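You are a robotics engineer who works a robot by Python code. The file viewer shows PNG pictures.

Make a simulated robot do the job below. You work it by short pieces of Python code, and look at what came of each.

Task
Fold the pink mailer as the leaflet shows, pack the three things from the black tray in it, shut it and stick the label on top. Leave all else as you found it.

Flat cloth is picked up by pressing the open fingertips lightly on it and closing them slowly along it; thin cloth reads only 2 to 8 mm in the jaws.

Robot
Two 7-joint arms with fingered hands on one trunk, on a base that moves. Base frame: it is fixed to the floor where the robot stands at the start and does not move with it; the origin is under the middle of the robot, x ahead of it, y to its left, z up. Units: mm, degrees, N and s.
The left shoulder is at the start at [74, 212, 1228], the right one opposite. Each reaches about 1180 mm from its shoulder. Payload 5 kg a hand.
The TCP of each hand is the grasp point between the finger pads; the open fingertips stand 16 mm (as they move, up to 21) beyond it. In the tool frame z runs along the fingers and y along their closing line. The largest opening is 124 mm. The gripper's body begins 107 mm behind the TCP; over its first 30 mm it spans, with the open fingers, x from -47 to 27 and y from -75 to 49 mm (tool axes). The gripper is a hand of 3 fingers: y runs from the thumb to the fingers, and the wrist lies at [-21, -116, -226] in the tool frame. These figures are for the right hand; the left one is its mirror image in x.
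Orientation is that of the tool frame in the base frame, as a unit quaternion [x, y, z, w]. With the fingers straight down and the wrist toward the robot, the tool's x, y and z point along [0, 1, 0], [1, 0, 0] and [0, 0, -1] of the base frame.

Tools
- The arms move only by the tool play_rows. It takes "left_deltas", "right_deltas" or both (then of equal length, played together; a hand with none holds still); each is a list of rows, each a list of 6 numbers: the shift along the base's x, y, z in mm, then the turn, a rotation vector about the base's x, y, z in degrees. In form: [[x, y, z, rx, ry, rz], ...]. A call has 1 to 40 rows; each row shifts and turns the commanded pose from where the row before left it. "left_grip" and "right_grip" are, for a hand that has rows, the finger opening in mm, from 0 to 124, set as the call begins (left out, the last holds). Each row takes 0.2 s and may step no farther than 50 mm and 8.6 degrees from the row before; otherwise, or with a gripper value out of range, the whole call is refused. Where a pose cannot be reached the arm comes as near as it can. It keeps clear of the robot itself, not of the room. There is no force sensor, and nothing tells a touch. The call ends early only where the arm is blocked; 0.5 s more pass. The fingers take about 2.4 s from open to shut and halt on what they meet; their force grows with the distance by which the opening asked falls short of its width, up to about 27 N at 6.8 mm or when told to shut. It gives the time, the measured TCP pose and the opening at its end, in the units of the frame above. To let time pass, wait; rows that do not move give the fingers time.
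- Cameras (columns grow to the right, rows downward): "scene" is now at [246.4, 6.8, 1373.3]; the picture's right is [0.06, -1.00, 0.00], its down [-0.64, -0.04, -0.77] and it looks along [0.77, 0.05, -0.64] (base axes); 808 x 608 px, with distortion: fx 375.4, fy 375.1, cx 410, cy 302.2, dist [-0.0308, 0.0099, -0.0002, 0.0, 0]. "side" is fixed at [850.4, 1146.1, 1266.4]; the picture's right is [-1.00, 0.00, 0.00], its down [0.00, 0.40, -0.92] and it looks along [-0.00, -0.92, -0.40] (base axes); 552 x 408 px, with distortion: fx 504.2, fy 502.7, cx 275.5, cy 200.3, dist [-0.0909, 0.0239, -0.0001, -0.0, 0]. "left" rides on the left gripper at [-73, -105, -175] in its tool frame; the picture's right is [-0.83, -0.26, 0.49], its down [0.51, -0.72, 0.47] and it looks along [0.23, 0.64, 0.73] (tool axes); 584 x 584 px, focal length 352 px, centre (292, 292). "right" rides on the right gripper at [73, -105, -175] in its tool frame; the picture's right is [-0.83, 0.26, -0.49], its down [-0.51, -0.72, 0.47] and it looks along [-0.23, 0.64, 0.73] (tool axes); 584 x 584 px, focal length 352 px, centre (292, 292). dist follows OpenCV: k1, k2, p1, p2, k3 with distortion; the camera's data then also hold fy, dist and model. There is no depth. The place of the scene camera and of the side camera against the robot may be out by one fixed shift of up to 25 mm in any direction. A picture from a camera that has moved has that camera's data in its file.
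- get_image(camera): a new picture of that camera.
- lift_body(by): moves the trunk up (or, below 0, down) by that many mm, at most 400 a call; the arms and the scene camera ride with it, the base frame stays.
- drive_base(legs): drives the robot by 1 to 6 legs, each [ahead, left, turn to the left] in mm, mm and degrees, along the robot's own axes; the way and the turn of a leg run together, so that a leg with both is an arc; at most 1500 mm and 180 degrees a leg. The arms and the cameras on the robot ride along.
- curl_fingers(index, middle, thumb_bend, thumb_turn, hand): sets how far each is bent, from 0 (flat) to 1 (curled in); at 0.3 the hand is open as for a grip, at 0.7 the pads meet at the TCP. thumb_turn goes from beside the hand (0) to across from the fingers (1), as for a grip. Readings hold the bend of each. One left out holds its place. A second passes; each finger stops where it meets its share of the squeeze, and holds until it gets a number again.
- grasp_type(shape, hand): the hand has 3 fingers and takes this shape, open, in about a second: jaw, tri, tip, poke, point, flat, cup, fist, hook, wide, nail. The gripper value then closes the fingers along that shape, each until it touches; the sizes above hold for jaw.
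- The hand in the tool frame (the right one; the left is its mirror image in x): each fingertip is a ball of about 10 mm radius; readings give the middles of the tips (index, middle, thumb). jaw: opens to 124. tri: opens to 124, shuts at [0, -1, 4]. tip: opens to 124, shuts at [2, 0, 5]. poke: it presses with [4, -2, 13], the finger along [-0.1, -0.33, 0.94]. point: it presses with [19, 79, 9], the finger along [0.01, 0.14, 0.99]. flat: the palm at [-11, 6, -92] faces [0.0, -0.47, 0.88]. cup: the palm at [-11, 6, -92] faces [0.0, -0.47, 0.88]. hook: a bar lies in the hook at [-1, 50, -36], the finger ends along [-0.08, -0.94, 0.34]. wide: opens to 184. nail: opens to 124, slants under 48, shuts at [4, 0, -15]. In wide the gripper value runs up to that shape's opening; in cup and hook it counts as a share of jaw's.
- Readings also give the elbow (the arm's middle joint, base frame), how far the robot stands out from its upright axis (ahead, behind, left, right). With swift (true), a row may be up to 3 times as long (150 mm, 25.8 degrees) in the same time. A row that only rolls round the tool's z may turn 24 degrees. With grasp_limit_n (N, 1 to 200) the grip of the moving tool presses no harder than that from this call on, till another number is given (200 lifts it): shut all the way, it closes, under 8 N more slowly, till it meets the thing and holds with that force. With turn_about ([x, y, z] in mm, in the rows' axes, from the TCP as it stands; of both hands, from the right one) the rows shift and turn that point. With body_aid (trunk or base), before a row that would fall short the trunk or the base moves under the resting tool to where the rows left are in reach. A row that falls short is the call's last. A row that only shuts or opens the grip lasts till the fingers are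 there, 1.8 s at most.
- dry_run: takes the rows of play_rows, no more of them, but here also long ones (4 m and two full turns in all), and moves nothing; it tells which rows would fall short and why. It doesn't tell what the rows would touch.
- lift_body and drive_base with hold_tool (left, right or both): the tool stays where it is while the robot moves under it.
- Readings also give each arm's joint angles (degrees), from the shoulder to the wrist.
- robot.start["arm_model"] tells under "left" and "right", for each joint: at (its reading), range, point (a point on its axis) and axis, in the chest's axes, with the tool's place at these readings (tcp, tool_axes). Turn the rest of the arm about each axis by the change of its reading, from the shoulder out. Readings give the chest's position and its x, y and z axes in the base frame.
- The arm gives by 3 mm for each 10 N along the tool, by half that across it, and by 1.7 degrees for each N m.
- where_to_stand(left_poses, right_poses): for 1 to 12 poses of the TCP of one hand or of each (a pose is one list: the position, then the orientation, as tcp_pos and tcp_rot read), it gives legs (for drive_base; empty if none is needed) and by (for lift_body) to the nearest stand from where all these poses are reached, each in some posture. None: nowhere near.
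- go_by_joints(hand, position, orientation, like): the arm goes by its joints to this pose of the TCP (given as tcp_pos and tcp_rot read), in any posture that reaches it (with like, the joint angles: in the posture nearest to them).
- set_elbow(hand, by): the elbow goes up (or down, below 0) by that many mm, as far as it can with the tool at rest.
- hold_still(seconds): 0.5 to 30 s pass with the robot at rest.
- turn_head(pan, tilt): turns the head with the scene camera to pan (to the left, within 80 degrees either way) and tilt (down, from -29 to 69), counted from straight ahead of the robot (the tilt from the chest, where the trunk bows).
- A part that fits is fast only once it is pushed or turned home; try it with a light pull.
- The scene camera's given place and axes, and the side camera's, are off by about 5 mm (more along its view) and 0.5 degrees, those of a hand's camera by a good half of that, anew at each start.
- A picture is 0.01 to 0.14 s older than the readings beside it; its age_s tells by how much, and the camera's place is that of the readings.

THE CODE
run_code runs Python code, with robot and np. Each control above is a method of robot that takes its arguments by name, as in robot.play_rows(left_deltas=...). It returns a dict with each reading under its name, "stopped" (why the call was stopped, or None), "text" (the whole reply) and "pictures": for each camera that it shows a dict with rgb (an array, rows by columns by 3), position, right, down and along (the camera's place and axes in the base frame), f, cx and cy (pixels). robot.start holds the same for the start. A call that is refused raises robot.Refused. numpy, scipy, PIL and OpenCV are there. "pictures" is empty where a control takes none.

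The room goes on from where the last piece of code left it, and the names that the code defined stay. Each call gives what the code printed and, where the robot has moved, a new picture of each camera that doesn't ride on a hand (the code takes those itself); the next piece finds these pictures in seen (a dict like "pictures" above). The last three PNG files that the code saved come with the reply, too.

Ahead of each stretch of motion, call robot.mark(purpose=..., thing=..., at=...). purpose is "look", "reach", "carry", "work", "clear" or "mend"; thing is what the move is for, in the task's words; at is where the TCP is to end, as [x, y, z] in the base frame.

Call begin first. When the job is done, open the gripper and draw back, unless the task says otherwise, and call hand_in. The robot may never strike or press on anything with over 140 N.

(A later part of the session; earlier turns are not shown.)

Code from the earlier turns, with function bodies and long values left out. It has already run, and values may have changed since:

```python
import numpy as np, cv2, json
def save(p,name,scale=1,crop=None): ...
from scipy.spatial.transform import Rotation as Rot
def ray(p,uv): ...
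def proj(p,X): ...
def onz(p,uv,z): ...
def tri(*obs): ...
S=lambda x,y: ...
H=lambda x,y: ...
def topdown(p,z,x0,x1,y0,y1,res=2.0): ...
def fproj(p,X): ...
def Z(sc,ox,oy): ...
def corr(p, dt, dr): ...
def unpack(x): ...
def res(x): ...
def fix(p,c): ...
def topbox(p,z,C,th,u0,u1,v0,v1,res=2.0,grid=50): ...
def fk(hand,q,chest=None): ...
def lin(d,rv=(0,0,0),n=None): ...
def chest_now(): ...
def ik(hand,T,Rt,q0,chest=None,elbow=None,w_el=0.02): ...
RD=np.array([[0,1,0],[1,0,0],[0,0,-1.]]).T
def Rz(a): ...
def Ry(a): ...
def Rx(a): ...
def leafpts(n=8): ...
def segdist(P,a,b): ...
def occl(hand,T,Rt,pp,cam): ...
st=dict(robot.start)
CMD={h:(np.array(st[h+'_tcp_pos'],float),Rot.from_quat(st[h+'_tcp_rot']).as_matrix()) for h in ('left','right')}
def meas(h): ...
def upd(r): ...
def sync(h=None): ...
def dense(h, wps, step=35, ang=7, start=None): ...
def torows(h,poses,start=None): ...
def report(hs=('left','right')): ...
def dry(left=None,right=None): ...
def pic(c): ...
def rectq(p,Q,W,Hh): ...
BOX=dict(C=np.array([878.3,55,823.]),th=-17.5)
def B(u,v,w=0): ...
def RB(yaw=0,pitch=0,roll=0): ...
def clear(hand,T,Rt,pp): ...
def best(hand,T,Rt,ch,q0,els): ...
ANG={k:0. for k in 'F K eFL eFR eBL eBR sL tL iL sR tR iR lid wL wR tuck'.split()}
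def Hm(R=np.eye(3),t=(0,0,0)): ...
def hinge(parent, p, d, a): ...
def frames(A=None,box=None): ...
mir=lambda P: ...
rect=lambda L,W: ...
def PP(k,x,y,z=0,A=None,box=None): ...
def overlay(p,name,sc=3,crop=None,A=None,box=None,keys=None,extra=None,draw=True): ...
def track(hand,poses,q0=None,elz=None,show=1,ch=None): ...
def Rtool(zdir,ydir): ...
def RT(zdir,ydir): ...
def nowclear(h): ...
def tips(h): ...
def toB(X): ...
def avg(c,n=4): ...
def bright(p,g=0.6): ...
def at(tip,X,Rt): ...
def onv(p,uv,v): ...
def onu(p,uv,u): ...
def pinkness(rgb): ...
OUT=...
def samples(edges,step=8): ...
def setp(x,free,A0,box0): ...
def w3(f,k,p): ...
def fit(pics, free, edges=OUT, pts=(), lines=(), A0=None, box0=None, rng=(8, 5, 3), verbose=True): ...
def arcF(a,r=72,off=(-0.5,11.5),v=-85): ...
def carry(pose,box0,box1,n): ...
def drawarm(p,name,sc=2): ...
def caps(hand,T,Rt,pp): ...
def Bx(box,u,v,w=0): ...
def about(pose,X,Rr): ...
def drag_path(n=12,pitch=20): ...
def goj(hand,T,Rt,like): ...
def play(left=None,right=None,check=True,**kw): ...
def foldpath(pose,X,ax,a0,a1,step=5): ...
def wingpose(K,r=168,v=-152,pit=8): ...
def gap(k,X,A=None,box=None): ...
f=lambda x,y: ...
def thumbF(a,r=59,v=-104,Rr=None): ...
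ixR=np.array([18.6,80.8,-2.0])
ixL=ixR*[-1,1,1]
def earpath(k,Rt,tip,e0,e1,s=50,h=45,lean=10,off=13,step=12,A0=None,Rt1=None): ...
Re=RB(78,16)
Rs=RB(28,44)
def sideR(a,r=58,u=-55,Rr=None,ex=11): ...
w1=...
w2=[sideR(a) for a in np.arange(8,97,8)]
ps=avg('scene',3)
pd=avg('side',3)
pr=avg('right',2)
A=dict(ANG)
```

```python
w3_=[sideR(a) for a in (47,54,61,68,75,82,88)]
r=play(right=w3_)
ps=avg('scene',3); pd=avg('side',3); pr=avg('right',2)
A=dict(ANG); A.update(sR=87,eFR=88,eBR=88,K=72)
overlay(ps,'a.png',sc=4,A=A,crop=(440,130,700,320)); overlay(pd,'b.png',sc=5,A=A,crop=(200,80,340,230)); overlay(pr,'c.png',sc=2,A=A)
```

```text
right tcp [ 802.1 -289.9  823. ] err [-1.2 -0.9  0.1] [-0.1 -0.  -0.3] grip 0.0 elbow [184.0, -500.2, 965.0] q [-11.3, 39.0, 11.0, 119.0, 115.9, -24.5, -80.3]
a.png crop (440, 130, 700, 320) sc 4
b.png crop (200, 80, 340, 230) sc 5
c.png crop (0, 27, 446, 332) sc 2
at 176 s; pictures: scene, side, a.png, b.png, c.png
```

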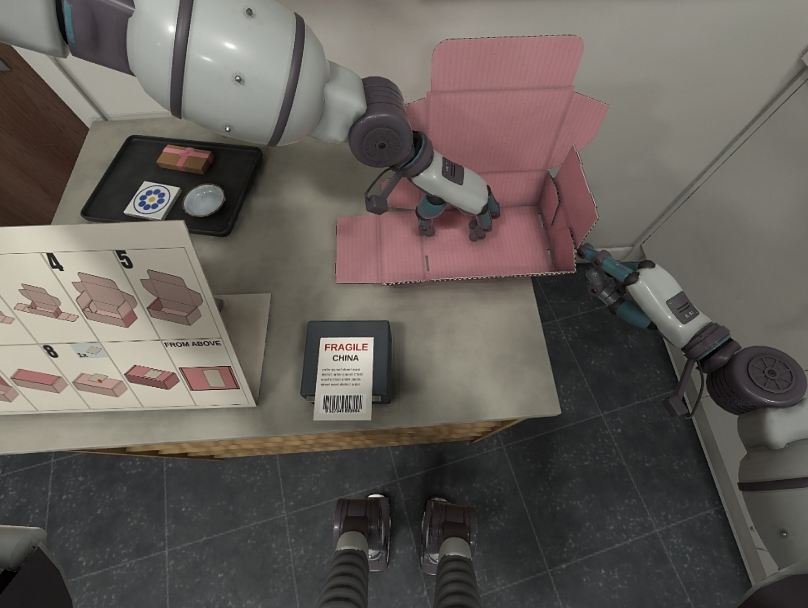

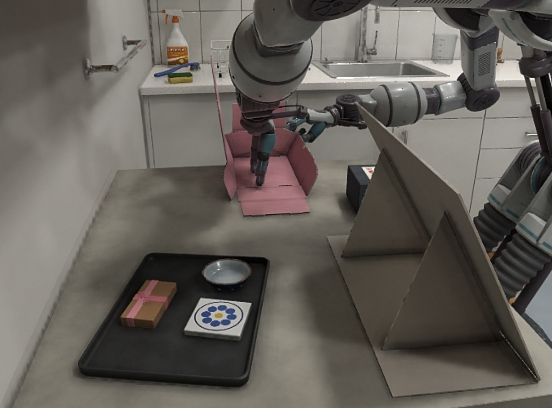

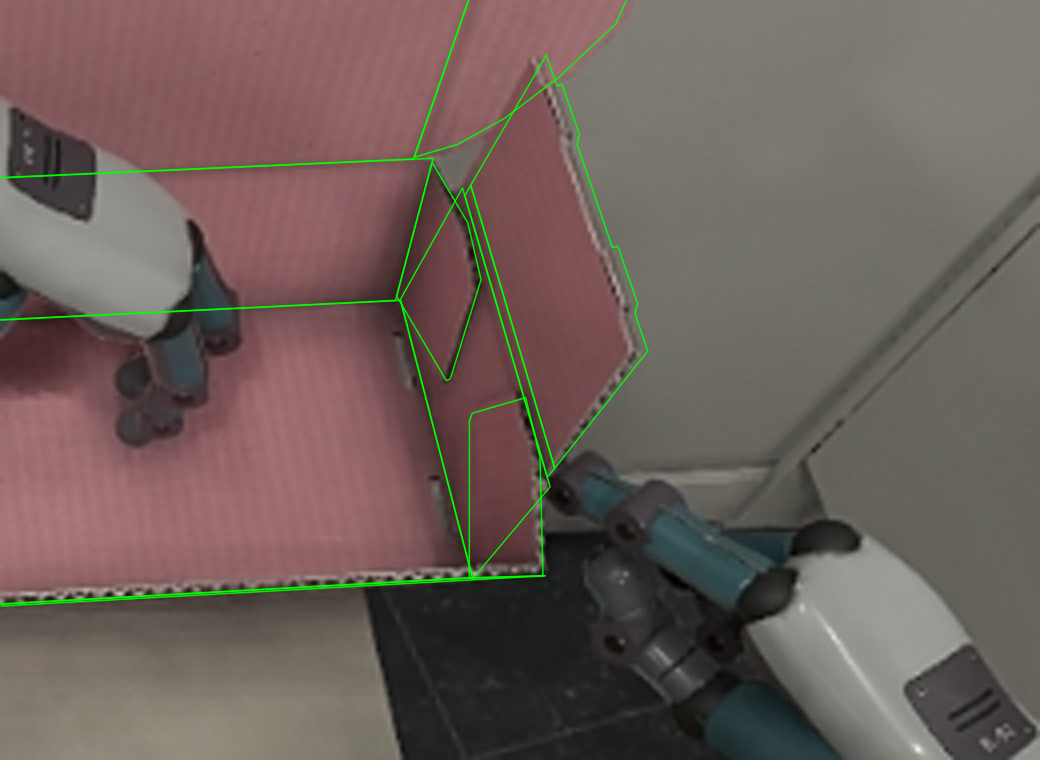

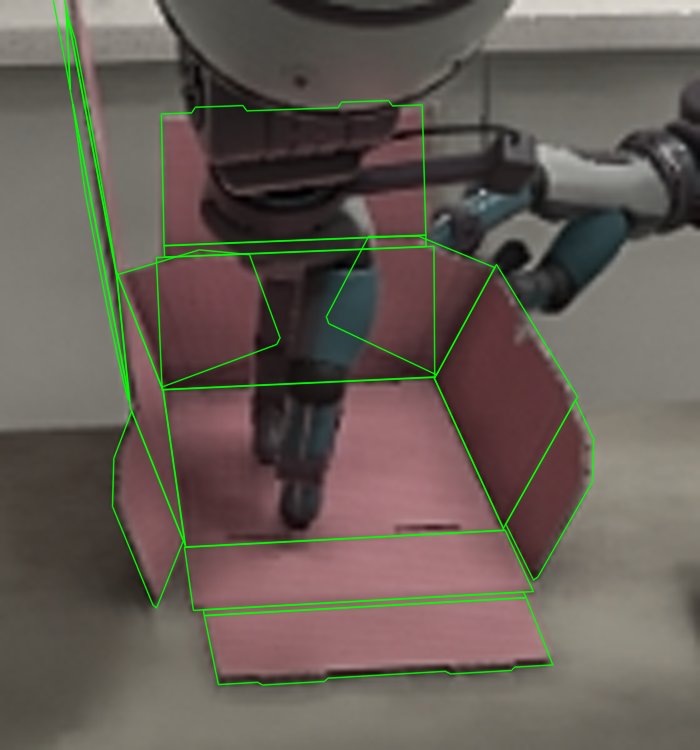

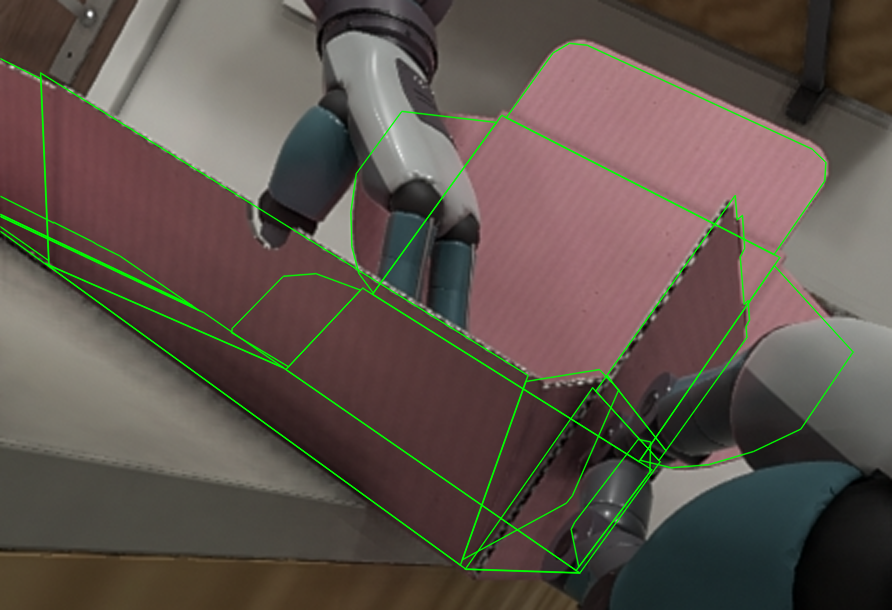

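```python
BOX['C']=np.array([878.,-102.,823.]); BOX['th']=6.85
ANG.update(F=62,K=73,sR=88,eFR=88,eBR=88)
def pinchF(F,r=36,v=-22,roll=0,dp=0,A=None,box=None):
    A=dict(A or ANG); A['F']=F; box=box or BOX
    Rr=Rz(box['th'])@Ry(-(90-F+dp))@Rx(roll)@RD
    return (PP('F',r,-v,-1.4,A,box),Rr)
ch=chest_now(); print(ch)
shR=ch[0]+ch[1]@[20,-211.7,0]
for roll in (0,20,30,-20):
  for dp in (0,-10):
    o=[]
    for r_ in (36,100):
        p,Rr=pinchF(62,r_,roll=roll,dp=dp); wr=p+Rr@[-21,-116,-226]; o.append((toB(wr).round(0).tolist(),round(np.linalg.norm(wr-shR))))
    print(roll,dp,o)
BOX0=dict(BOX)
def leftpaths():
    P={}
    A0=dict(ANG); A0['F']=75
    P['earF']=earpath('eFL',RB(-102,14),ixL,-12,135,h=42,lean=0,A0=A0)[::4]
    P['earB']=earpath('eBL',RB(-82,16),ixL,-24,135,h=42,lean=5,A0=A0)[::4]
    ft=np.array([3.5,131,-24.])
    P['shovel']=[at(ft,B(0,v,w),RB(-90,10)) for v,w in((290,12),(240,12),(200,50),(140,100))]
    P['roll']=[(B(-8,v,w),RB(-90,p)) for v,w,p in((150,100,55),(108,92,55),(95,73,26),(115,25,0))]
    return P
for du in (0,65):
    BOX=dict(BOX0); BOX['C']=BOX0['C']+Rz(BOX0['th'])@[du,0,0]
    print('== du',du)
    for k,v in leftpaths().items():
        print(k); track('left',v,elz=1300)
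BOX=BOX0
```

```text
(array([ 336.9,   18.7, 1297.4]), array([[ 0.9, -0. ,  0.4],
       [ 0. ,  1. ,  0. ],
       [-0.4, -0. ,  0.9]]))
0 0 [([-304.0, -43.0, 176.0], 368), ([-334.0, -43.0, 233.0], 305)]
0 -10 [([-275.0, -43.0, 210.0], 361), ([-305.0, -43.0, 267.0], 300)]
20 0 [([-294.0, -119.0, 158.0], 399), ([-324.0, -119.0, 214.0], 338)]
20 -10 [([-269.0, -119.0, 190.0], 390), ([-299.0, -119.0, 247.0], 331)]
30 0 [([-285.0, -153.0, 140.0], 427), ([-315.0, -153.0, 197.0], 367)]
30 -10 [([-263.0, -153.0, 171.0], 417), ([-293.0, -153.0, 228.0], 358)]
-20 0 [([-301.0, 36.0, 171.0], 379), ([-331.0, 36.0, 227.0], 318)]
-20 -10 [([-273.0, 36.0, 204.0], 372), ([-303.0, 36.0, 261.0], 312)]
== du 0
earF
0 [775. 122. 836.] [ 124.   50. -143.  119.  164.  -18. -106.] 0.2 [ 678.  582. 1328.] {'leaf': (6, 'bulb'), 'disp': (70, 'fing')}
1 [812. 129. 846.] [ 121.   52. -136.  115.  154.  -24.  -96.] 0.0 [ 670.  591. 1313.] {'leaf': (26, 'bulb'), 'disp': (107, 'fing')}
2 [844. 107. 854.] [ 116.   50. -128.  111.  147.  -27.  -87.] 0.0 [ 682.  581. 1291.] {'leaf': (43, 'bulb')}
3 [851.  67. 855.] [ 114.   47. -124.  110.  143.  -25.  -81.] 0.0 [ 704.  559. 1281.] {'leaf': (49, 'bulb')}
earB
0 [977. 147. 830.] [ 113.   48. -126.   97.  164.  -21.  -94.] 0.1 [ 694.  569. 1273.] {'leaf': (75, 'bulb')}
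1 [938. 153. 841.] [ 116.   51. -130.  104.  164.  -18.  -94.] 0.0 [ 674.  589. 1290.] {'leaf': (53, 'bulb')}
2 [907. 130. 850.] [ 119.   51. -132.  109.  162.  -13.  -91.] 0.0 [ 674.  589. 1301.] {'leaf': (42, 'bulb')}
3 [905.  91. 855.] [ 116.   49. -128.  111.  147.  -10.  -75.] 0.0 [ 690.  574. 1292.] {'leaf': (44, 'bulb')}
shovel
0 [825. 309. 789.] [ 125.   64. -147.  107.  161.  -28. -109.] 0.2 [ 584.  651. 1309.] {'leaf': (-16, 'bulb')}
1 [831. 260. 789.] [ 118.   62. -138.  109.  151.  -24.  -97.] 0.0 [ 598.  644. 1288.] {'leaf': (-16, 'bulb')}
2 [836. 220. 827.] [ 119.   61. -135.  113.  141.  -23.  -83.] 0.0 [ 605.  640. 1296.] {'leaf': (0, 'bulb')}
3 [843. 161. 877.] [ 117.   60. -125.  117.  123.  -24.  -60.] 0.0 [ 620.  630. 1293.] {'leaf': (24, 'bulb')}
roll
0 [852.  46. 923.] [ 119.   43. -147.  109.   59.   54.   10.] 0.1 [ 719.  543. 1305.] {'leaf': (21, 'bulb'), 'disp': (90, 'cam')}
1 [857.   4. 915.] [ 115.   41. -141.  108.   60.   50.    9.] 0.0 [ 731.  528. 1279.] {'leaf': (22, 'bulb'), 'disp': (74, 'cam')}
2 [859.  -9. 896.] [ 119.   41. -132.  115.   37.   11.   37.] 0.0 [ 730.  529. 1311.] {'leaf': (43, 'bulb')}
3 [856.  11. 848.] [ 114.   38. -121.  114.   85.  -26.  -10.] 0.0 [ 750.  502. 1283.] {'leaf': (53, 'bulb')}
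== du 65
earF
0 [839. 130. 836.] [ 122.   48. -138.  110.  164.  -25. -104.] 0.1 [ 691.  571. 1319.] {'leaf': (45, 'bulb')}
1 [877. 137. 846.] [ 119.   49. -132.  105.  158.  -30.  -98.] 0.0 [ 689.  574. 1305.] {'leaf': (63, 'bulb')}
2 [909. 114. 854.] [ 115.   47. -126.  101.  153.  -33.  -92.] 0.0 [ 704.  560. 1288.] {'leaf': (80, 'bulb')}
3 [916.  75. 855.] [ 114.   43. -123.  100.  151.  -31.  -88.] 0.0 [ 724.  537. 1281.] {'leaf': (88, 'bulb')}
earB
0 [1041.  155.  830.] [ 110.   44. -122.   86.  164.  -28.  -93.] 0.1 [ 716.  544. 1257.] {'leaf': (104, 'upper')}
1 [1003.  161.  841.] [ 113.   48. -125.   93.  164.  -24.  -93.] 0.0 [ 697.  567. 1276.] {'leaf': (92, 'bulb')}
2 [972. 137. 850.] [ 116.   48. -128.   99.  164.  -19.  -92.] 0.0 [ 695.  569. 1291.] {'leaf': (79, 'bulb')}
3 [970.  98. 855.] [ 115.   46. -126.  101.  158.  -16.  -84.] 0.0 [ 710.  553. 1287.] {'leaf': (82, 'bulb')}
shovel
0 [890. 317. 789.] [ 120.   59. -141.   98.  164.  -33. -109.] 0.2 [ 618.  631. 1300.] {'leaf': (23, 'bulb')}
1 [896. 268. 789.] [ 117.   57. -135.  100.  158.  -29. -101.] 0.0 [ 634.  621. 1285.] {'leaf': (27, 'bulb')}
2 [900. 228. 827.] [ 118.   57. -132.  104.  150.  -28.  -90.] 0.0 [ 639.  617. 1297.] {'leaf': (41, 'bulb')}
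3 [907. 168. 877.] [ 117.   55. -124.  108.  135.  -28.  -70.] 0.0 [ 650.  609. 1295.] {'leaf': (60, 'bulb')}
roll
0 [917.  54. 923.] [ 120.   39. -147.   99.   58.   58.   17.] 0.1 [ 740.  516. 1309.] {'leaf': (64, 'bulb')}
1 [922.  12. 915.] [ 115.   37. -141.   99.   58.   54.   17.] 0.0 [ 749.  504. 1284.] {'leaf': (65, 'bulb')}
2 [923.  -1. 896.] [ 120.   39. -131.  105.   25.   18.   51.] 0.0 [ 744.  509. 1316.] {'leaf': (85, 'bulb')}
3 [921.  19. 848.] [ 115.   35. -121.  105.  -77.   26.  152.] 0.0 [ 761.  485. 1291.] {'leaf': (93, 'bulb')}
at 176 s; pictures: none, as the robot has not moved
```

```python
pre=pinchF(62,112,v=-35,roll=36)
w=[sideR(93),sideR(97),sideR(88),sideR(76)]
w+=dense('right',[at(ixR,B(-72,-165,52),Rs),at(ixR,B(-100,-175,72),Rs),at(ixR,B(-105,-150,122),Rz(BOX['th']+14)@Ry(-36)@Rx(18)@RD),pre],start=w[-1],step=32)
dn=dense('right',[pinchF(62,70,v=-26,roll=26),pinchF(62,36,v=-22,roll=15)],start=pre,step=18)
o=track('right',w+dn,show=3)
print([round(np.linalg.norm(p+Rr@[-21,-116,-226]-shR)) for p,Rr in w+dn])
dry(right=w+dn);
```

```text
0 [ 803. -284.  824.] [-11.  39.  11. 120. 115. -24. -80.] 0.0 [ 183. -501.  965.] {}
3 [ 805. -303.  818.] [-11.  39.  12. 117. 118. -27. -82.] 0.0 [ 184. -498.  962.] {}
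6 [ 764. -335.  837.] [-18.  37.  21. 120. 121. -32. -84.] 0.0 [ 140. -490.  981.] {}
9 [ 741. -301.  891.] [-23.  42.  24. 130. 104. -28. -46.] 0.0 [ 133. -523. 1023.] {}
12 [ 748. -212.  909.] [-17.  42.  14. 137.  75. -25.  -9.] 0.0 [ 163. -521.  998.] {}
15 [ 758. -149.  909.] [ -9.  37.   4. 140.  48. -31.  15.] 0.0 [ 188. -484.  947.] {}
18 [ 778. -138.  869.] [ -5.  32.  -4. 140.  23. -37.  24.] 0.0 [ 199. -443.  912.] {}
19 [ 786. -135.  854.] [ -4.  30.  -7. 139.  13. -40.  26.] 0.0 [ 204. -426.  899.] {}
[525, 523, 529, 540, 543, 533, 524, 500, 477, 455, 438, 421, 406, 393, 381, 381, 382, 384, 384, 388]
every row is in reach
right fingertips at the last pose, as now bent (base frame): [[849.0, -110.0, 896.0], [752.0, -172.0, 906.0], [799.0, -121.0, 906.0]]
at 176 s; pictures: scene, side
```

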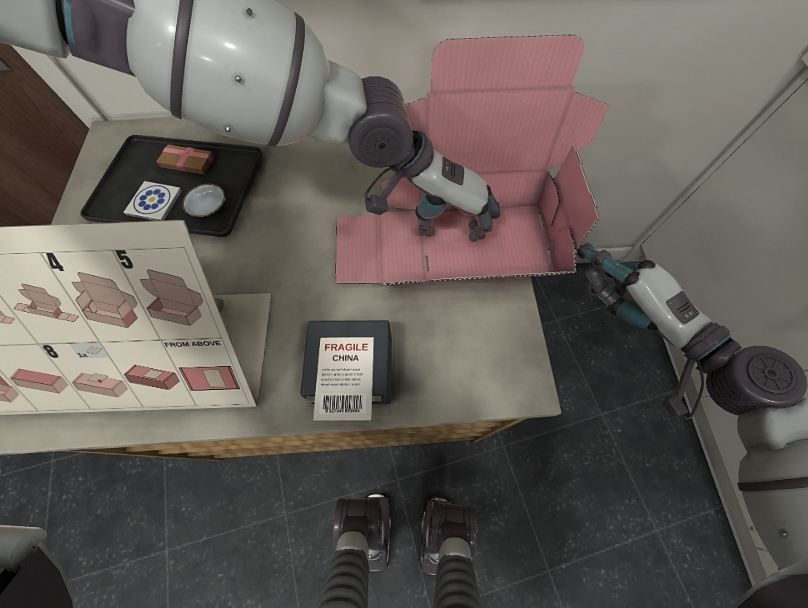

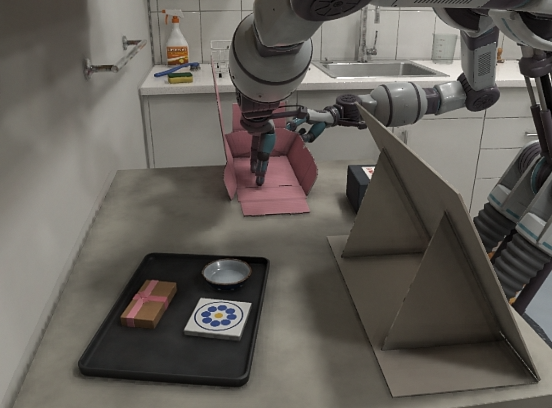

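```python
robot.mark(purpose='reach',thing="mailer's front wall",at=[float(x) for x in dn[-1][0]])
r=play(right=w)
r=upd(robot.grasp_type(shape='jaw',hand='right')); report()
ps=avg('scene',3); pd=avg('side',3); pr=avg('right',2)
A=dict(ANG); A.update(sR=52,eFR=70,eBR=72,K=73)
A,box=fit([ps,pd,pr],['x','y','th','F','K','lid','sR','tR'],A0=A,box0=BOX)
overlay(ps,'a.png',sc=4,A=A,box=box,crop=(440,130,700,320)); overlay(pd,'b.png',sc=5,A=A,box=box,crop=(200,80,340,230)); overlay(pr,'c.png',sc=2,A=A,box=box)
```

```text
right tcp [ 755.1 -151.5  922.7] err [2.8 0.9 1.5] [-0.2 -0.  -0.1] grip 118.8 elbow [343.0, -655.8, 1170.0] q [-0.3, 77.2, -21.6, 140.0, 140.6, 19.6, -55.2]
left tcp [887.2 -39.9 839.7] err [ 0.7 -3.6  9.7] [-0.8  0.1 -0.1] grip 60.2 elbow [784.7, 439.1, 1300.1] q [116.2, 29.0, -124.2, 107.9, 87.9, -20.5, -15.0]
right tcp [ 754.9 -151.5  922.5] err [2.6 0.9 1.3] [-0.2 -0.1  0. ] grip 115.3 elbow [342.2, -657.4, 1170.5] q [-0.3, 77.2, -21.6, 139.9, 140.5, 19.6, -55.2]
pose [ 877.6 -103.2  823. ] 6.72 {'F': 67.2, 'K': 71.8, 'lid': 11.8, 'sR': 45.0, 'tR': -8.1} rms 0.55 [106, 89, 78]
a.png crop (440, 130, 700, 320) sc 4
b.png crop (200, 80, 340, 230) sc 5
c.png crop (3, 71, 584, 484) sc 2
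at 181 s; pictures: scene, side, a.png, b.png, c.png
```

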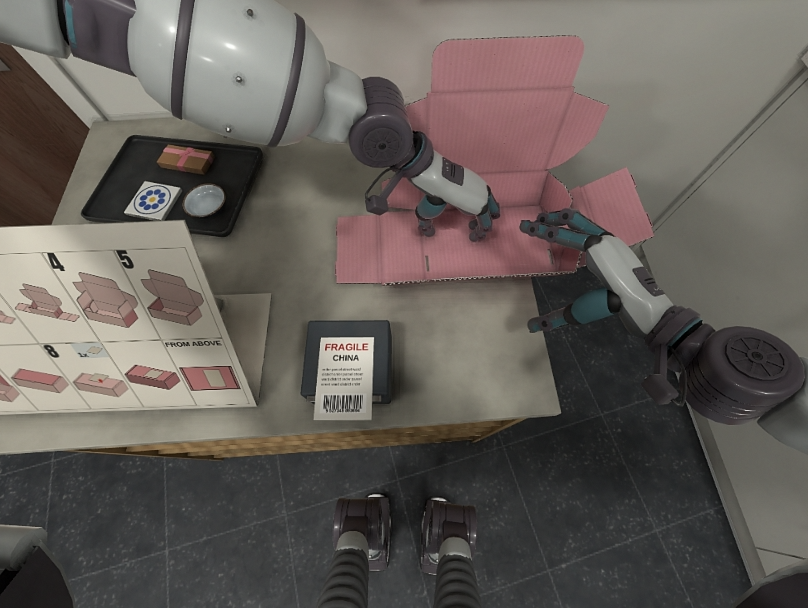

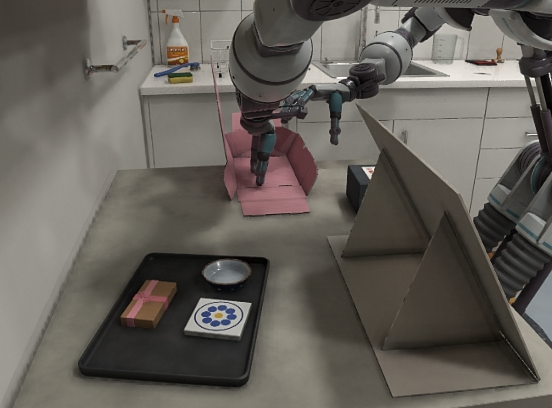

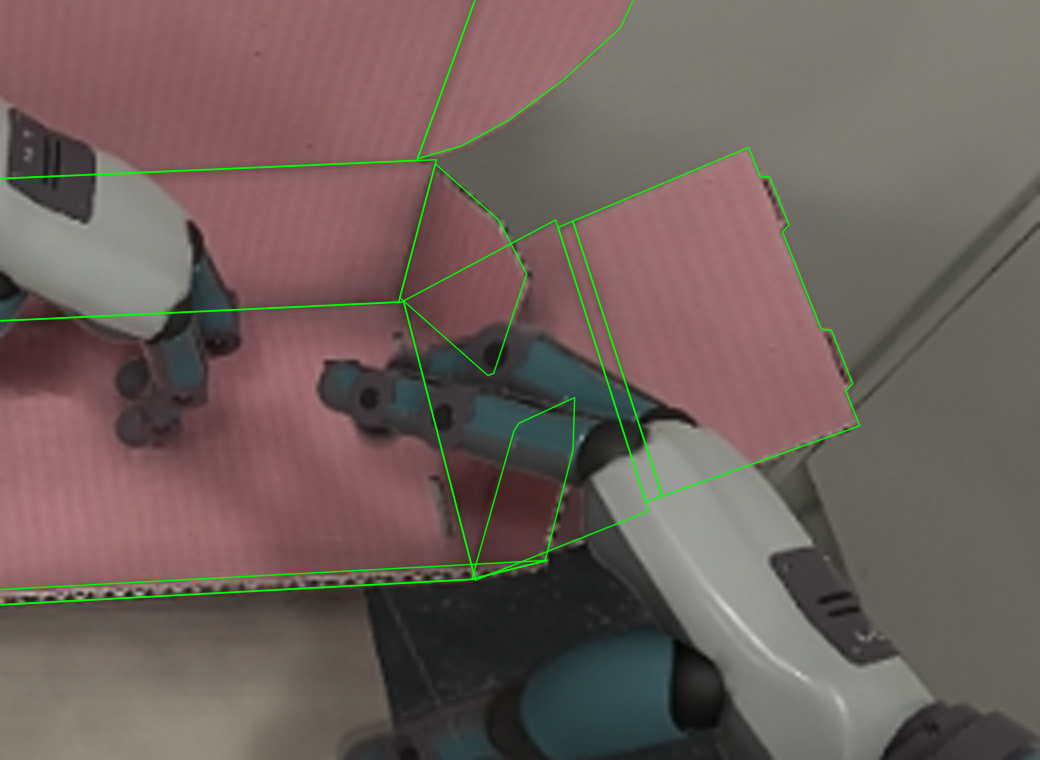

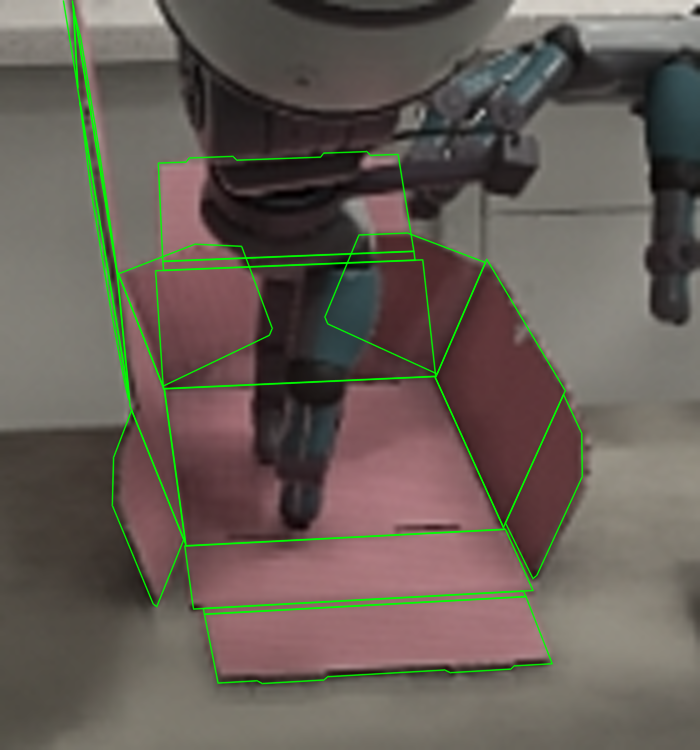

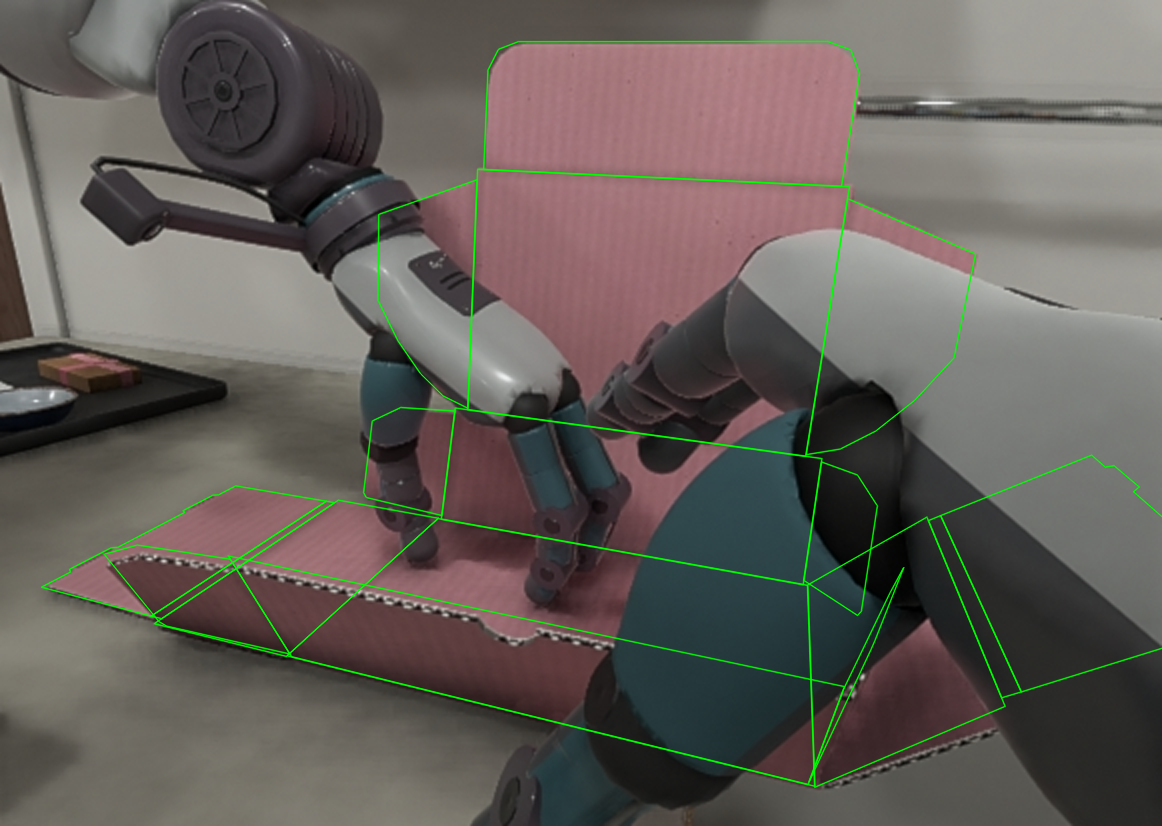

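```python
ANG.update(F=62,K=72.5,lid=11,sR=41,tR=0,eFR=70,eBR=72)
BOX['C']=np.array([877.8,-102.4,823.]); BOX['th']=6.8
dn=dense('right',[pinchF(62,78,v=-28,roll=29),pinchF(62,40,v=-24,roll=15)],step=9)
print(len(dn))
r=play(right=dn,rg=26)
r=play(right=[dn[-1]],rg=0)
print(st['right_fingertips'],[toB(t).round(1) for t in tips('right')])
ps=avg('scene',3); pd=avg('side',3); pr=avg('right',2)
overlay(ps,'a.png',sc=4,crop=(400,130,700,340)); overlay(pd,'b.png',sc=5,crop=(200,80,340,230)); overlay(pr,'c.png',sc=2)
```

```text
9
right tcp [ 783.6 -137.4  859.7] err [-0.7  0.3  2. ] [0.2 0.2 0.1] grip 26.7 elbow [376.5, -620.0, 1070.7] q [20.5, 65.8, -44.9, 139.7, 155.9, 44.5, -90.4]
right tcp [ 784.  -137.1  859.5] err [-0.3  0.6  1.8] [ 0.1  0.  -0.1] grip 0.8 elbow [373.4, -619.3, 1070.2] q [20.5, 65.8, -44.9, 139.7, 155.8, 44.5, -90.4]
[[8.3, 9.3, 3.9], [-16.5, 9.7, 4.7], [0.2, -6.4, 2.8]] [array([-88.3, -14.3,  39.5]), array([-84.6, -38.1,  33.2]), array([-101.7,  -22.4,   31.2])]
a.png crop (400, 130, 700, 340) sc 4
b.png crop (200, 80, 340, 230) sc 5
c.png crop (0, 0, 584, 456) sc 2
at 188 s; pictures: scene, side, a.png, b.png, c.png
```

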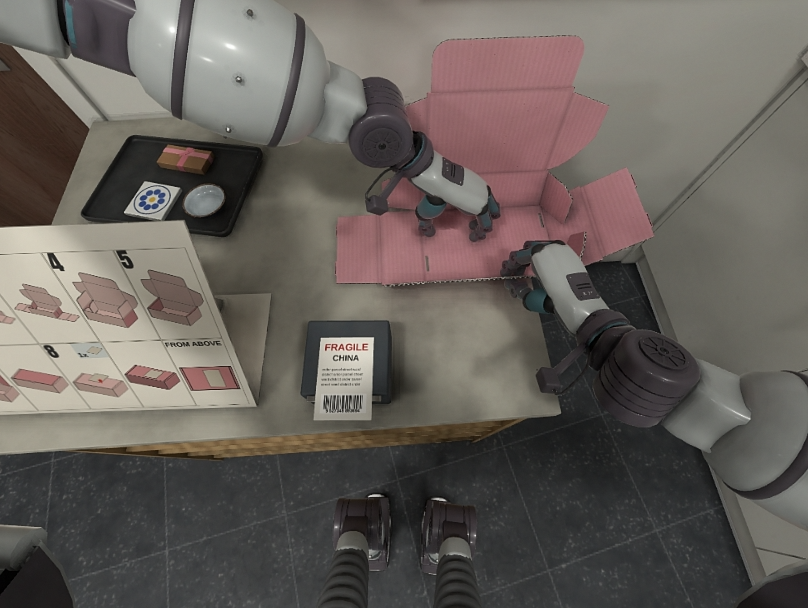

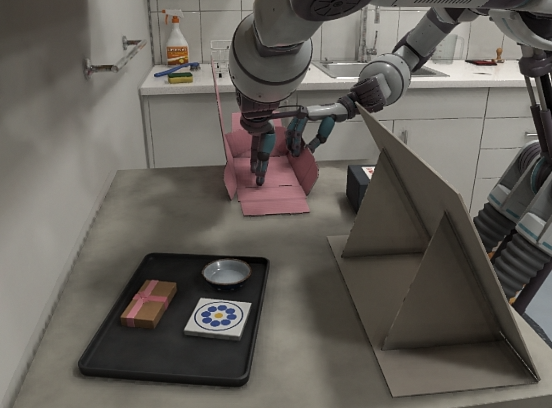

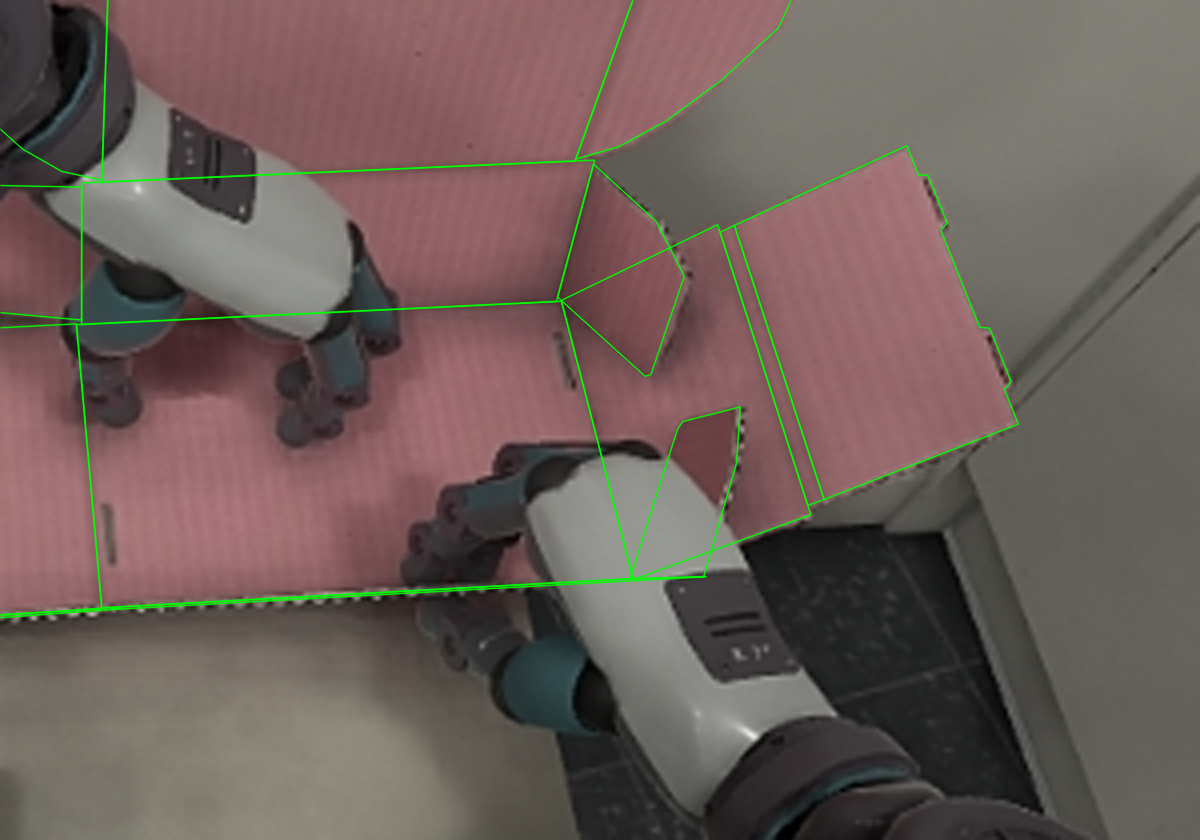

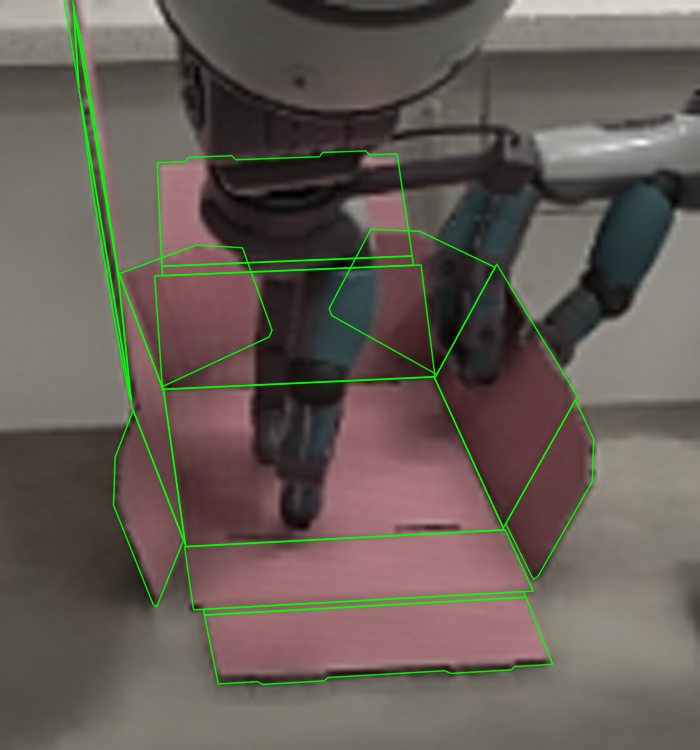

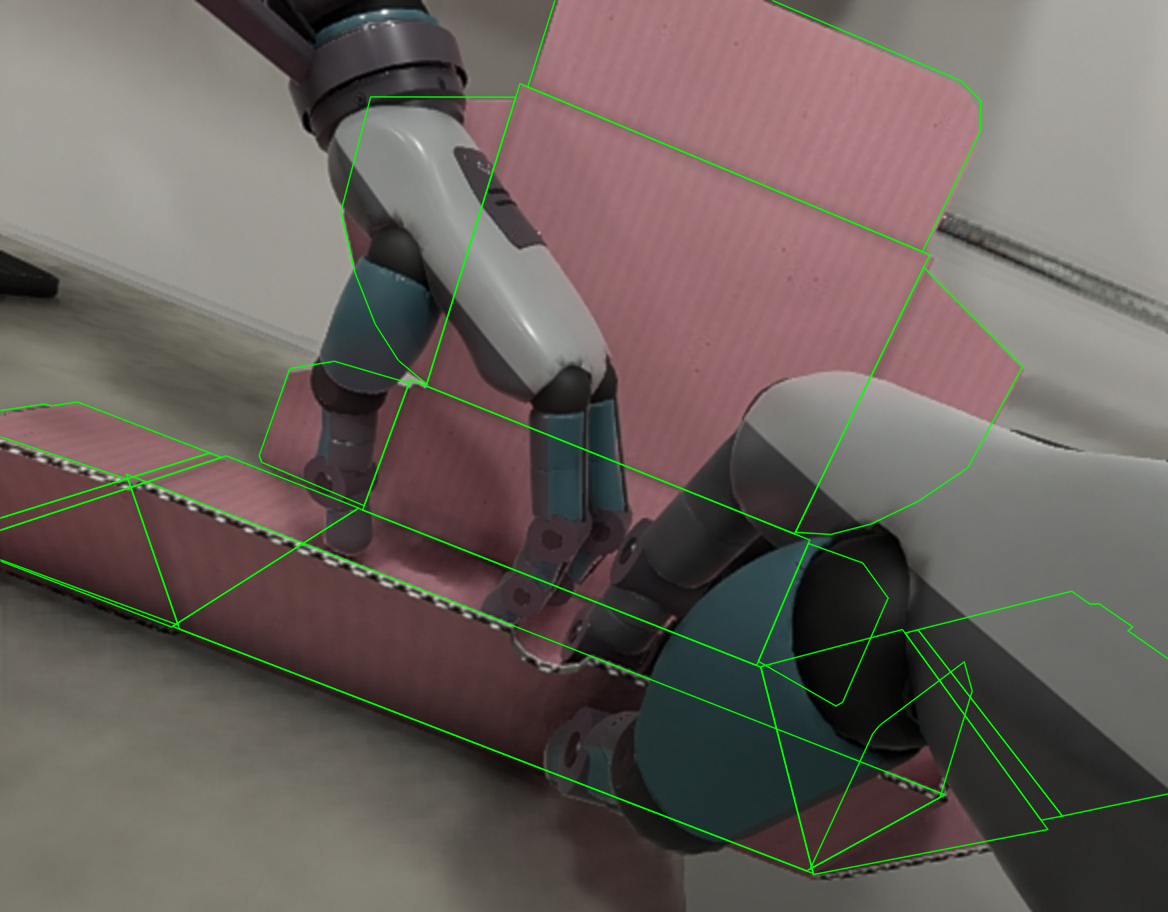

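```python
G0=CMD['right']; BOXa=dict(BOX); F0=60.5
def holdF(F,box=None,dz=0,tilt=0):
    # the right hand's pinch with the wall at F
    box=box or BOX
    p=about(G0,Bx(BOXa,-77,0,-1.4),Rot.from_rotvec(Rz(BOXa['th'])[:,1]*np.radians(F-F0)).as_matrix())
    Rr=Rz(box['th']-BOXa['th']); p=(box['C']+Rr@(p[0]-BOXa['C'])+[0,0,dz],Rr@p[1])
    if tilt: p=about(p,Bx(box,0,-86,-2.5),Rot.from_rotvec(Rz(box['th'])[:,0]*np.radians(tilt)).as_matrix())
    return p
print(toB(holdF(60.5)[0]),toB(holdF(72)[0]),toB(holdF(88)[0]))
BOXb=dict(BOX); BOXb['C']=B(80,0,0)
up=[holdF(F) for F in (64,68,72)]
sl=carry(up[-1],BOX,BOXb,7)
o=track('right',up+sl+[holdF(72,BOXb,tilt=t) for t in (4,8,4,0)]+[holdF(F,BOXb) for F in(78,84,90)],show=2)
dry(right=up+sl+[holdF(72,BOXb,tilt=t) for t in (4,8,4,0)]+[holdF(F,BOXb) for F in(78,84,90)]);
RH_=CMD['left'][1]
lift=dense('left',[(B(18,62,20),RH_,13),(B(22,75,95),RH_),(B(40,130,135),RH_)],step=28)
o=track('left',lift,show=2)
q0=o[-1][0]
Rl1=RB(-100,14)
T1=at(ixL,Bx(BOXb,-125,150,105),Rl1)
for elz in (1300,1350):
    q1,e,pp=ik('left',T1[0],T1[1],[120,48,-135,108,-16,25,76],chest_now(),elbow=np.array([720,520,elz])); print(q1.round(0),e,pp[3].round(0))
for t in np.linspace(0,1,9):
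    q=q0+(q1-q0)*t; T,Rr,pp=fk('left',q); print(round(t,2),(Rz(-BOXb['th'])@(T+Rr@ixL-BOXb['C'])).round(0),(Rz(-BOXb['th'])@(T+Rr@[-73,-105,-175]-BOXb['C'])).round(0),clear('left',T,Rr,pp))
```

```text
[-97.  -24.   34.7] [-89.4 -24.   37.9] [-78.1 -24.   39.8]
0 [ 787. -137.  859.] [ 23.  66. -45. 140. 164.  46. -95.] 0.0 [ 385. -618. 1073.] {}
2 [ 792. -137.  861.] [ 109.   65. -135.  140.  164.   55.  -61.] 0.0 [ 578. -615. 1254.] {}
4 [ 811. -135.  861.] [ 116.   61. -142.  138.  164.   55.  -56.] 0.0 [ 611. -597. 1281.] {}
6 [ 839. -131.  861.] [ 122.   55. -147.  136.  164.   54.  -49.] 1.6 [ 646. -573. 1310.] {}
8 [ 863. -128.  861.] [ 123.   53. -147.  133.  164.   52.  -47.] 6.6 [ 658. -562. 1317.] {}
10 [ 872. -130.  865.] [ 124.   55. -147.  131.  163.   48.  -43.] 0.0 [ 650. -569. 1321.] {}
12 [ 872. -130.  865.] [ 123.   55. -146.  131.  163.   48.  -44.] 0.0 [ 647. -572. 1317.] {}
14 [ 875. -127.  862.] [ 123.   54. -147.  130.  164.   46.  -45.] 40.0 [ 656. -564. 1319.] {}
16 [ 884. -126.  863.] [ 124.   54. -147.  124.  164.   33.  -39.] 99.9 [ 656. -564. 1322.] {}
right hand would fall short: row 15, 16, 17 (row 15: joint 3, 5 at its end (1 is at the shoulder); short by 5.0 mm and 7.0 degrees; another posture of the arm reaches the last pose; with body_aid the robot looks for a place from which the rows are in reach)
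right fingertips at the last pose, as now bent (base frame): [[892.0, -117.0, 862.0], [894.0, -140.0, 855.0], [876.0, -127.0, 861.0]]
0 [887. -37. 836.] [ 116.   29. -125.  108.   87.  -21.  -14.] 0.0 [ 786.  438. 1301.] {'leaf': (83, 'bulb')}
2 [889. -34. 868.] [ 118.   31. -122.  110.   89.  -24.  -15.] 0.0 [ 780.  450. 1314.] {'leaf': (93, 'bulb')}
4 [891. -25. 918.] [ 121.   34. -119.  112.   94.  -28.  -18.] 0.0 [ 767.  471. 1334.] {'leaf': (113, 'bulb')}
6 [898.  13. 945.] [ 123.   38. -118.  113.  100.  -31.  -25.] 0.0 [ 744.  505. 1345.] {}
7 [902.  31. 958.] [ 123.   41. -118.  114.  103.  -32.  -29.] 0.0 [ 731.  521. 1349.] {}
[ 129.   50. -138.  115.  -22.   24.   88.] 0.058650751012027984 [ 673.  583. 1359.]
[ 134.   45. -145.  115.   -5.   23.   73.] 0.03997372070299514 [ 688.  560. 1392.]
0.0 [-66.  51. 135.] [-117.  243.  303.] {}
0.12 [-24.  55. 129.] [-111.  245.  283.] {}
0.25 [  4.  57. 133.] [-105.  251.  266.] {'leaf': (117, 'bulb')}
0.38 [ 16.  59. 141.] [-103.  260.  253.] {'leaf': (111, 'bulb')}
0.5 [ 10.  62. 147.] [-105.  274.  244.] {'leaf': (105, 'bulb')}
0.62 [-11.  70. 149.] [-110.  293.  237.] {'leaf': (99, 'bulb')}
0.75 [-43.  86. 142.] [-119.  317.  232.] {'leaf': (92, 'cam')}
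0.88 [-83. 112. 127.] [-130.  346.  229.] {'leaf': (70, 'cam')}
1.0 [-125.  150.  105.] [-140.  378.  228.] {'leaf': (52, 'cam')}
at 188 s; pictures: scene, side
```

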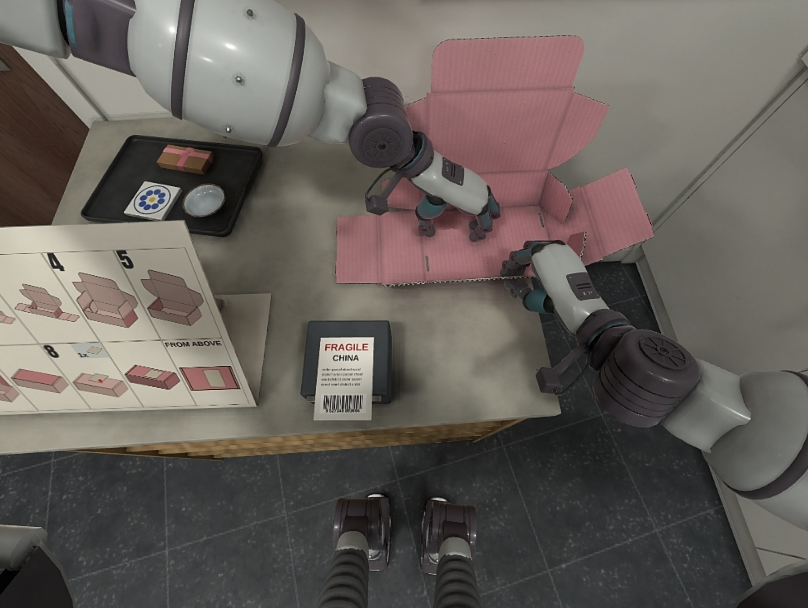

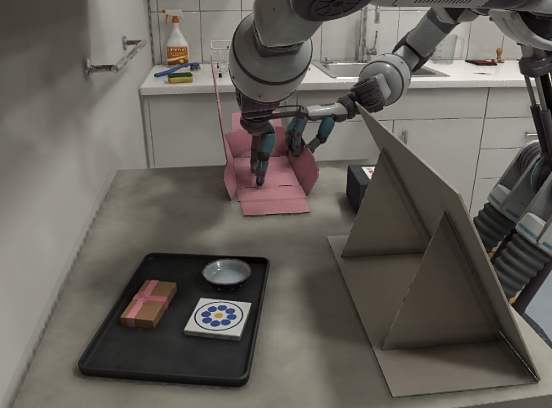

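```python
def swivel(hand,T,Rt,q0,els):
    out=[]
    for el in els:
        q,e,pp=ik(hand,T,Rt,q0,chest_now(),elbow=np.array(el,float),w_el=0.03); out.append((q.round(0).tolist(),round(e,1),pp[3].round(0).tolist()))
    return out
qn=st['right_joint angles']
for roll in (15,30,42):
    for F,bx in ((62,BOXa),(72,BOXb),(90,BOXb)):
        p=pinchF(F,40,v=-5,roll=roll,box=bx)
        print(roll,F); 
        for o in swivel('right',p[0],p[1],qn,[(330,-560,1000),(400,-620,1150),(580,-600,1260)]): print('    ',o)
print('other branch')
for F,bx in ((62,BOXa),(72,BOXb),(90,BOXb)):
    p=pinchF(F,40,v=-24,roll=15,box=bx)
    for o in swivel('right',p[0],p[1],[20,66,-45,139,-24,-44,90],[(330,-560,1000),(400,-620,1150)]): print(F,'    ',o)
```

```text
15 62
     ([9.0, 55.0, -31.0, 140.0, 164.0, 43.0, -108.0], np.float64(0.0), [321.0, -573.0, 1001.0])
     ([42.0, 68.0, -69.0, 140.0, 151.0, 52.0, -81.0], np.float64(0.1), [439.0, -623.0, 1098.0])
     ([103.0, 61.0, -138.0, 140.0, 144.0, 67.0, -54.0], np.float64(0.1), [601.0, -598.0, 1223.0])
15 72
     ([121.0, 50.0, -146.0, 132.0, 164.0, 56.0, -46.0], np.float64(5.0), [677.0, -546.0, 1312.0])
     ([122.0, 50.0, -147.0, 133.0, 164.0, 56.0, -45.0], np.float64(3.8), [682.0, -542.0, 1318.0])
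     ([122.0, 49.0, -147.0, 133.0, 164.0, 56.0, -44.0], np.float64(3.5), [684.0, -540.0, 1319.0])
15 90
     ([124.0, 51.0, -147.0, 126.0, 164.0, 37.0, -39.0], np.float64(94.2), [669.0, -553.0, 1323.0])
     ([124.0, 51.0, -147.0, 126.0, 164.0, 37.0, -39.0], np.float64(94.2), [669.0, -553.0, 1323.0])
     ([124.0, 51.0, -147.0, 126.0, 164.0, 37.0, -39.0], np.float64(94.2), [670.0, -552.0, 1323.0])
30 62
     ([7.0, 61.0, -28.0, 135.0, 164.0, 23.0, -93.0], np.float64(0.2), [323.0, -601.0, 1042.0])
     ([37.0, 72.0, -64.0, 135.0, 140.0, 32.0, -60.0], np.float64(0.0), [416.0, -637.0, 1124.0])
     ([110.0, 64.0, -147.0, 135.0, 127.0, 53.0, -31.0], np.float64(0.0), [585.0, -611.0, 1250.0])
30 72
     ([84.0, 68.0, -102.0, 128.0, 164.0, 32.0, -60.0], np.float64(1.4), [540.0, -621.0, 1183.0])
     ([85.0, 68.0, -103.0, 128.0, 164.0, 32.0, -60.0], np.float64(0.7), [542.0, -621.0, 1185.0])
     ([106.0, 64.0, -128.0, 128.0, 154.0, 36.0, -42.0], np.float64(0.0), [592.0, -606.0, 1244.0])
30 90
     ([126.0, 53.0, -147.0, 123.0, 164.0, 24.0, -28.0], np.float64(29.2), [659.0, -560.0, 1334.0])
     ([126.0, 53.0, -147.0, 123.0, 164.0, 24.0, -28.0], np.float64(29.1), [659.0, -560.0, 1335.0])
     ([126.0, 53.0, -147.0, 123.0, 164.0, 24.0, -28.0], np.float64(29.2), [659.0, -560.0, 1335.0])
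42 62
     ([5.0, 60.0, -25.0, 129.0, 164.0, 7.0, -85.0], np.float64(0.1), [315.0, -600.0, 1042.0])
     ([35.0, 73.0, -62.0, 129.0, 114.0, 21.0, -27.0], np.float64(0.0), [410.0, -640.0, 1129.0])
     ([109.0, 65.0, -147.0, 129.0, 109.0, 47.0, -9.0], np.float64(0.0), [573.0, -617.0, 1248.0])
42 72
     ([56.0, 69.0, -71.0, 123.0, 164.0, 15.0, -61.0], np.float64(0.7), [480.0, -624.0, 1125.0])
     ([56.0, 69.0, -72.0, 123.0, 164.0, 15.0, -61.0], np.float64(0.2), [481.0, -624.0, 1126.0])
     ([107.0, 64.0, -132.0, 123.0, 127.0, 28.0, -11.0], np.float64(0.0), [588.0, -609.0, 1247.0])
42 90
     ([117.0, 60.0, -135.0, 121.0, 164.0, 15.0, -29.0], np.float64(1.3), [616.0, -594.0, 1286.0])
     ([117.0, 60.0, -136.0, 121.0, 164.0, 15.0, -29.0], np.float64(0.9), [616.0, -594.0, 1287.0])
     ([117.0, 60.0, -136.0, 121.0, 164.0, 15.0, -29.0], np.float64(0.2), [617.0, -593.0, 1288.0])
other branch
62      ([6.0, 56.0, -26.0, 140.0, -14.0, -40.0, 71.0], np.float64(0.1), [308.0, -578.0, 1010.0])
62      ([39.0, 71.0, -66.0, 140.0, -29.0, -49.0, 101.0], np.float64(0.1), [426.0, -632.0, 1113.0])
72      ([25.0, 49.0, -29.0, 132.0, 14.0, -52.0, 54.0], np.float64(0.1), [401.0, -544.0, 968.0])
72      ([51.0, 64.0, -62.0, 132.0, 3.0, -48.0, 82.0], np.float64(0.2), [486.0, -607.0, 1089.0])
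90      ([37.0, 46.0, -31.0, 127.0, 35.0, -71.0, 47.0], np.float64(0.3), [474.0, -523.0, 965.0])
90      ([60.0, 60.0, -61.0, 127.0, 35.0, -59.0, 66.0], np.float64(0.2), [535.0, -589.0, 1091.0])
at 188 s; pictures: none, as the robot has not moved
```

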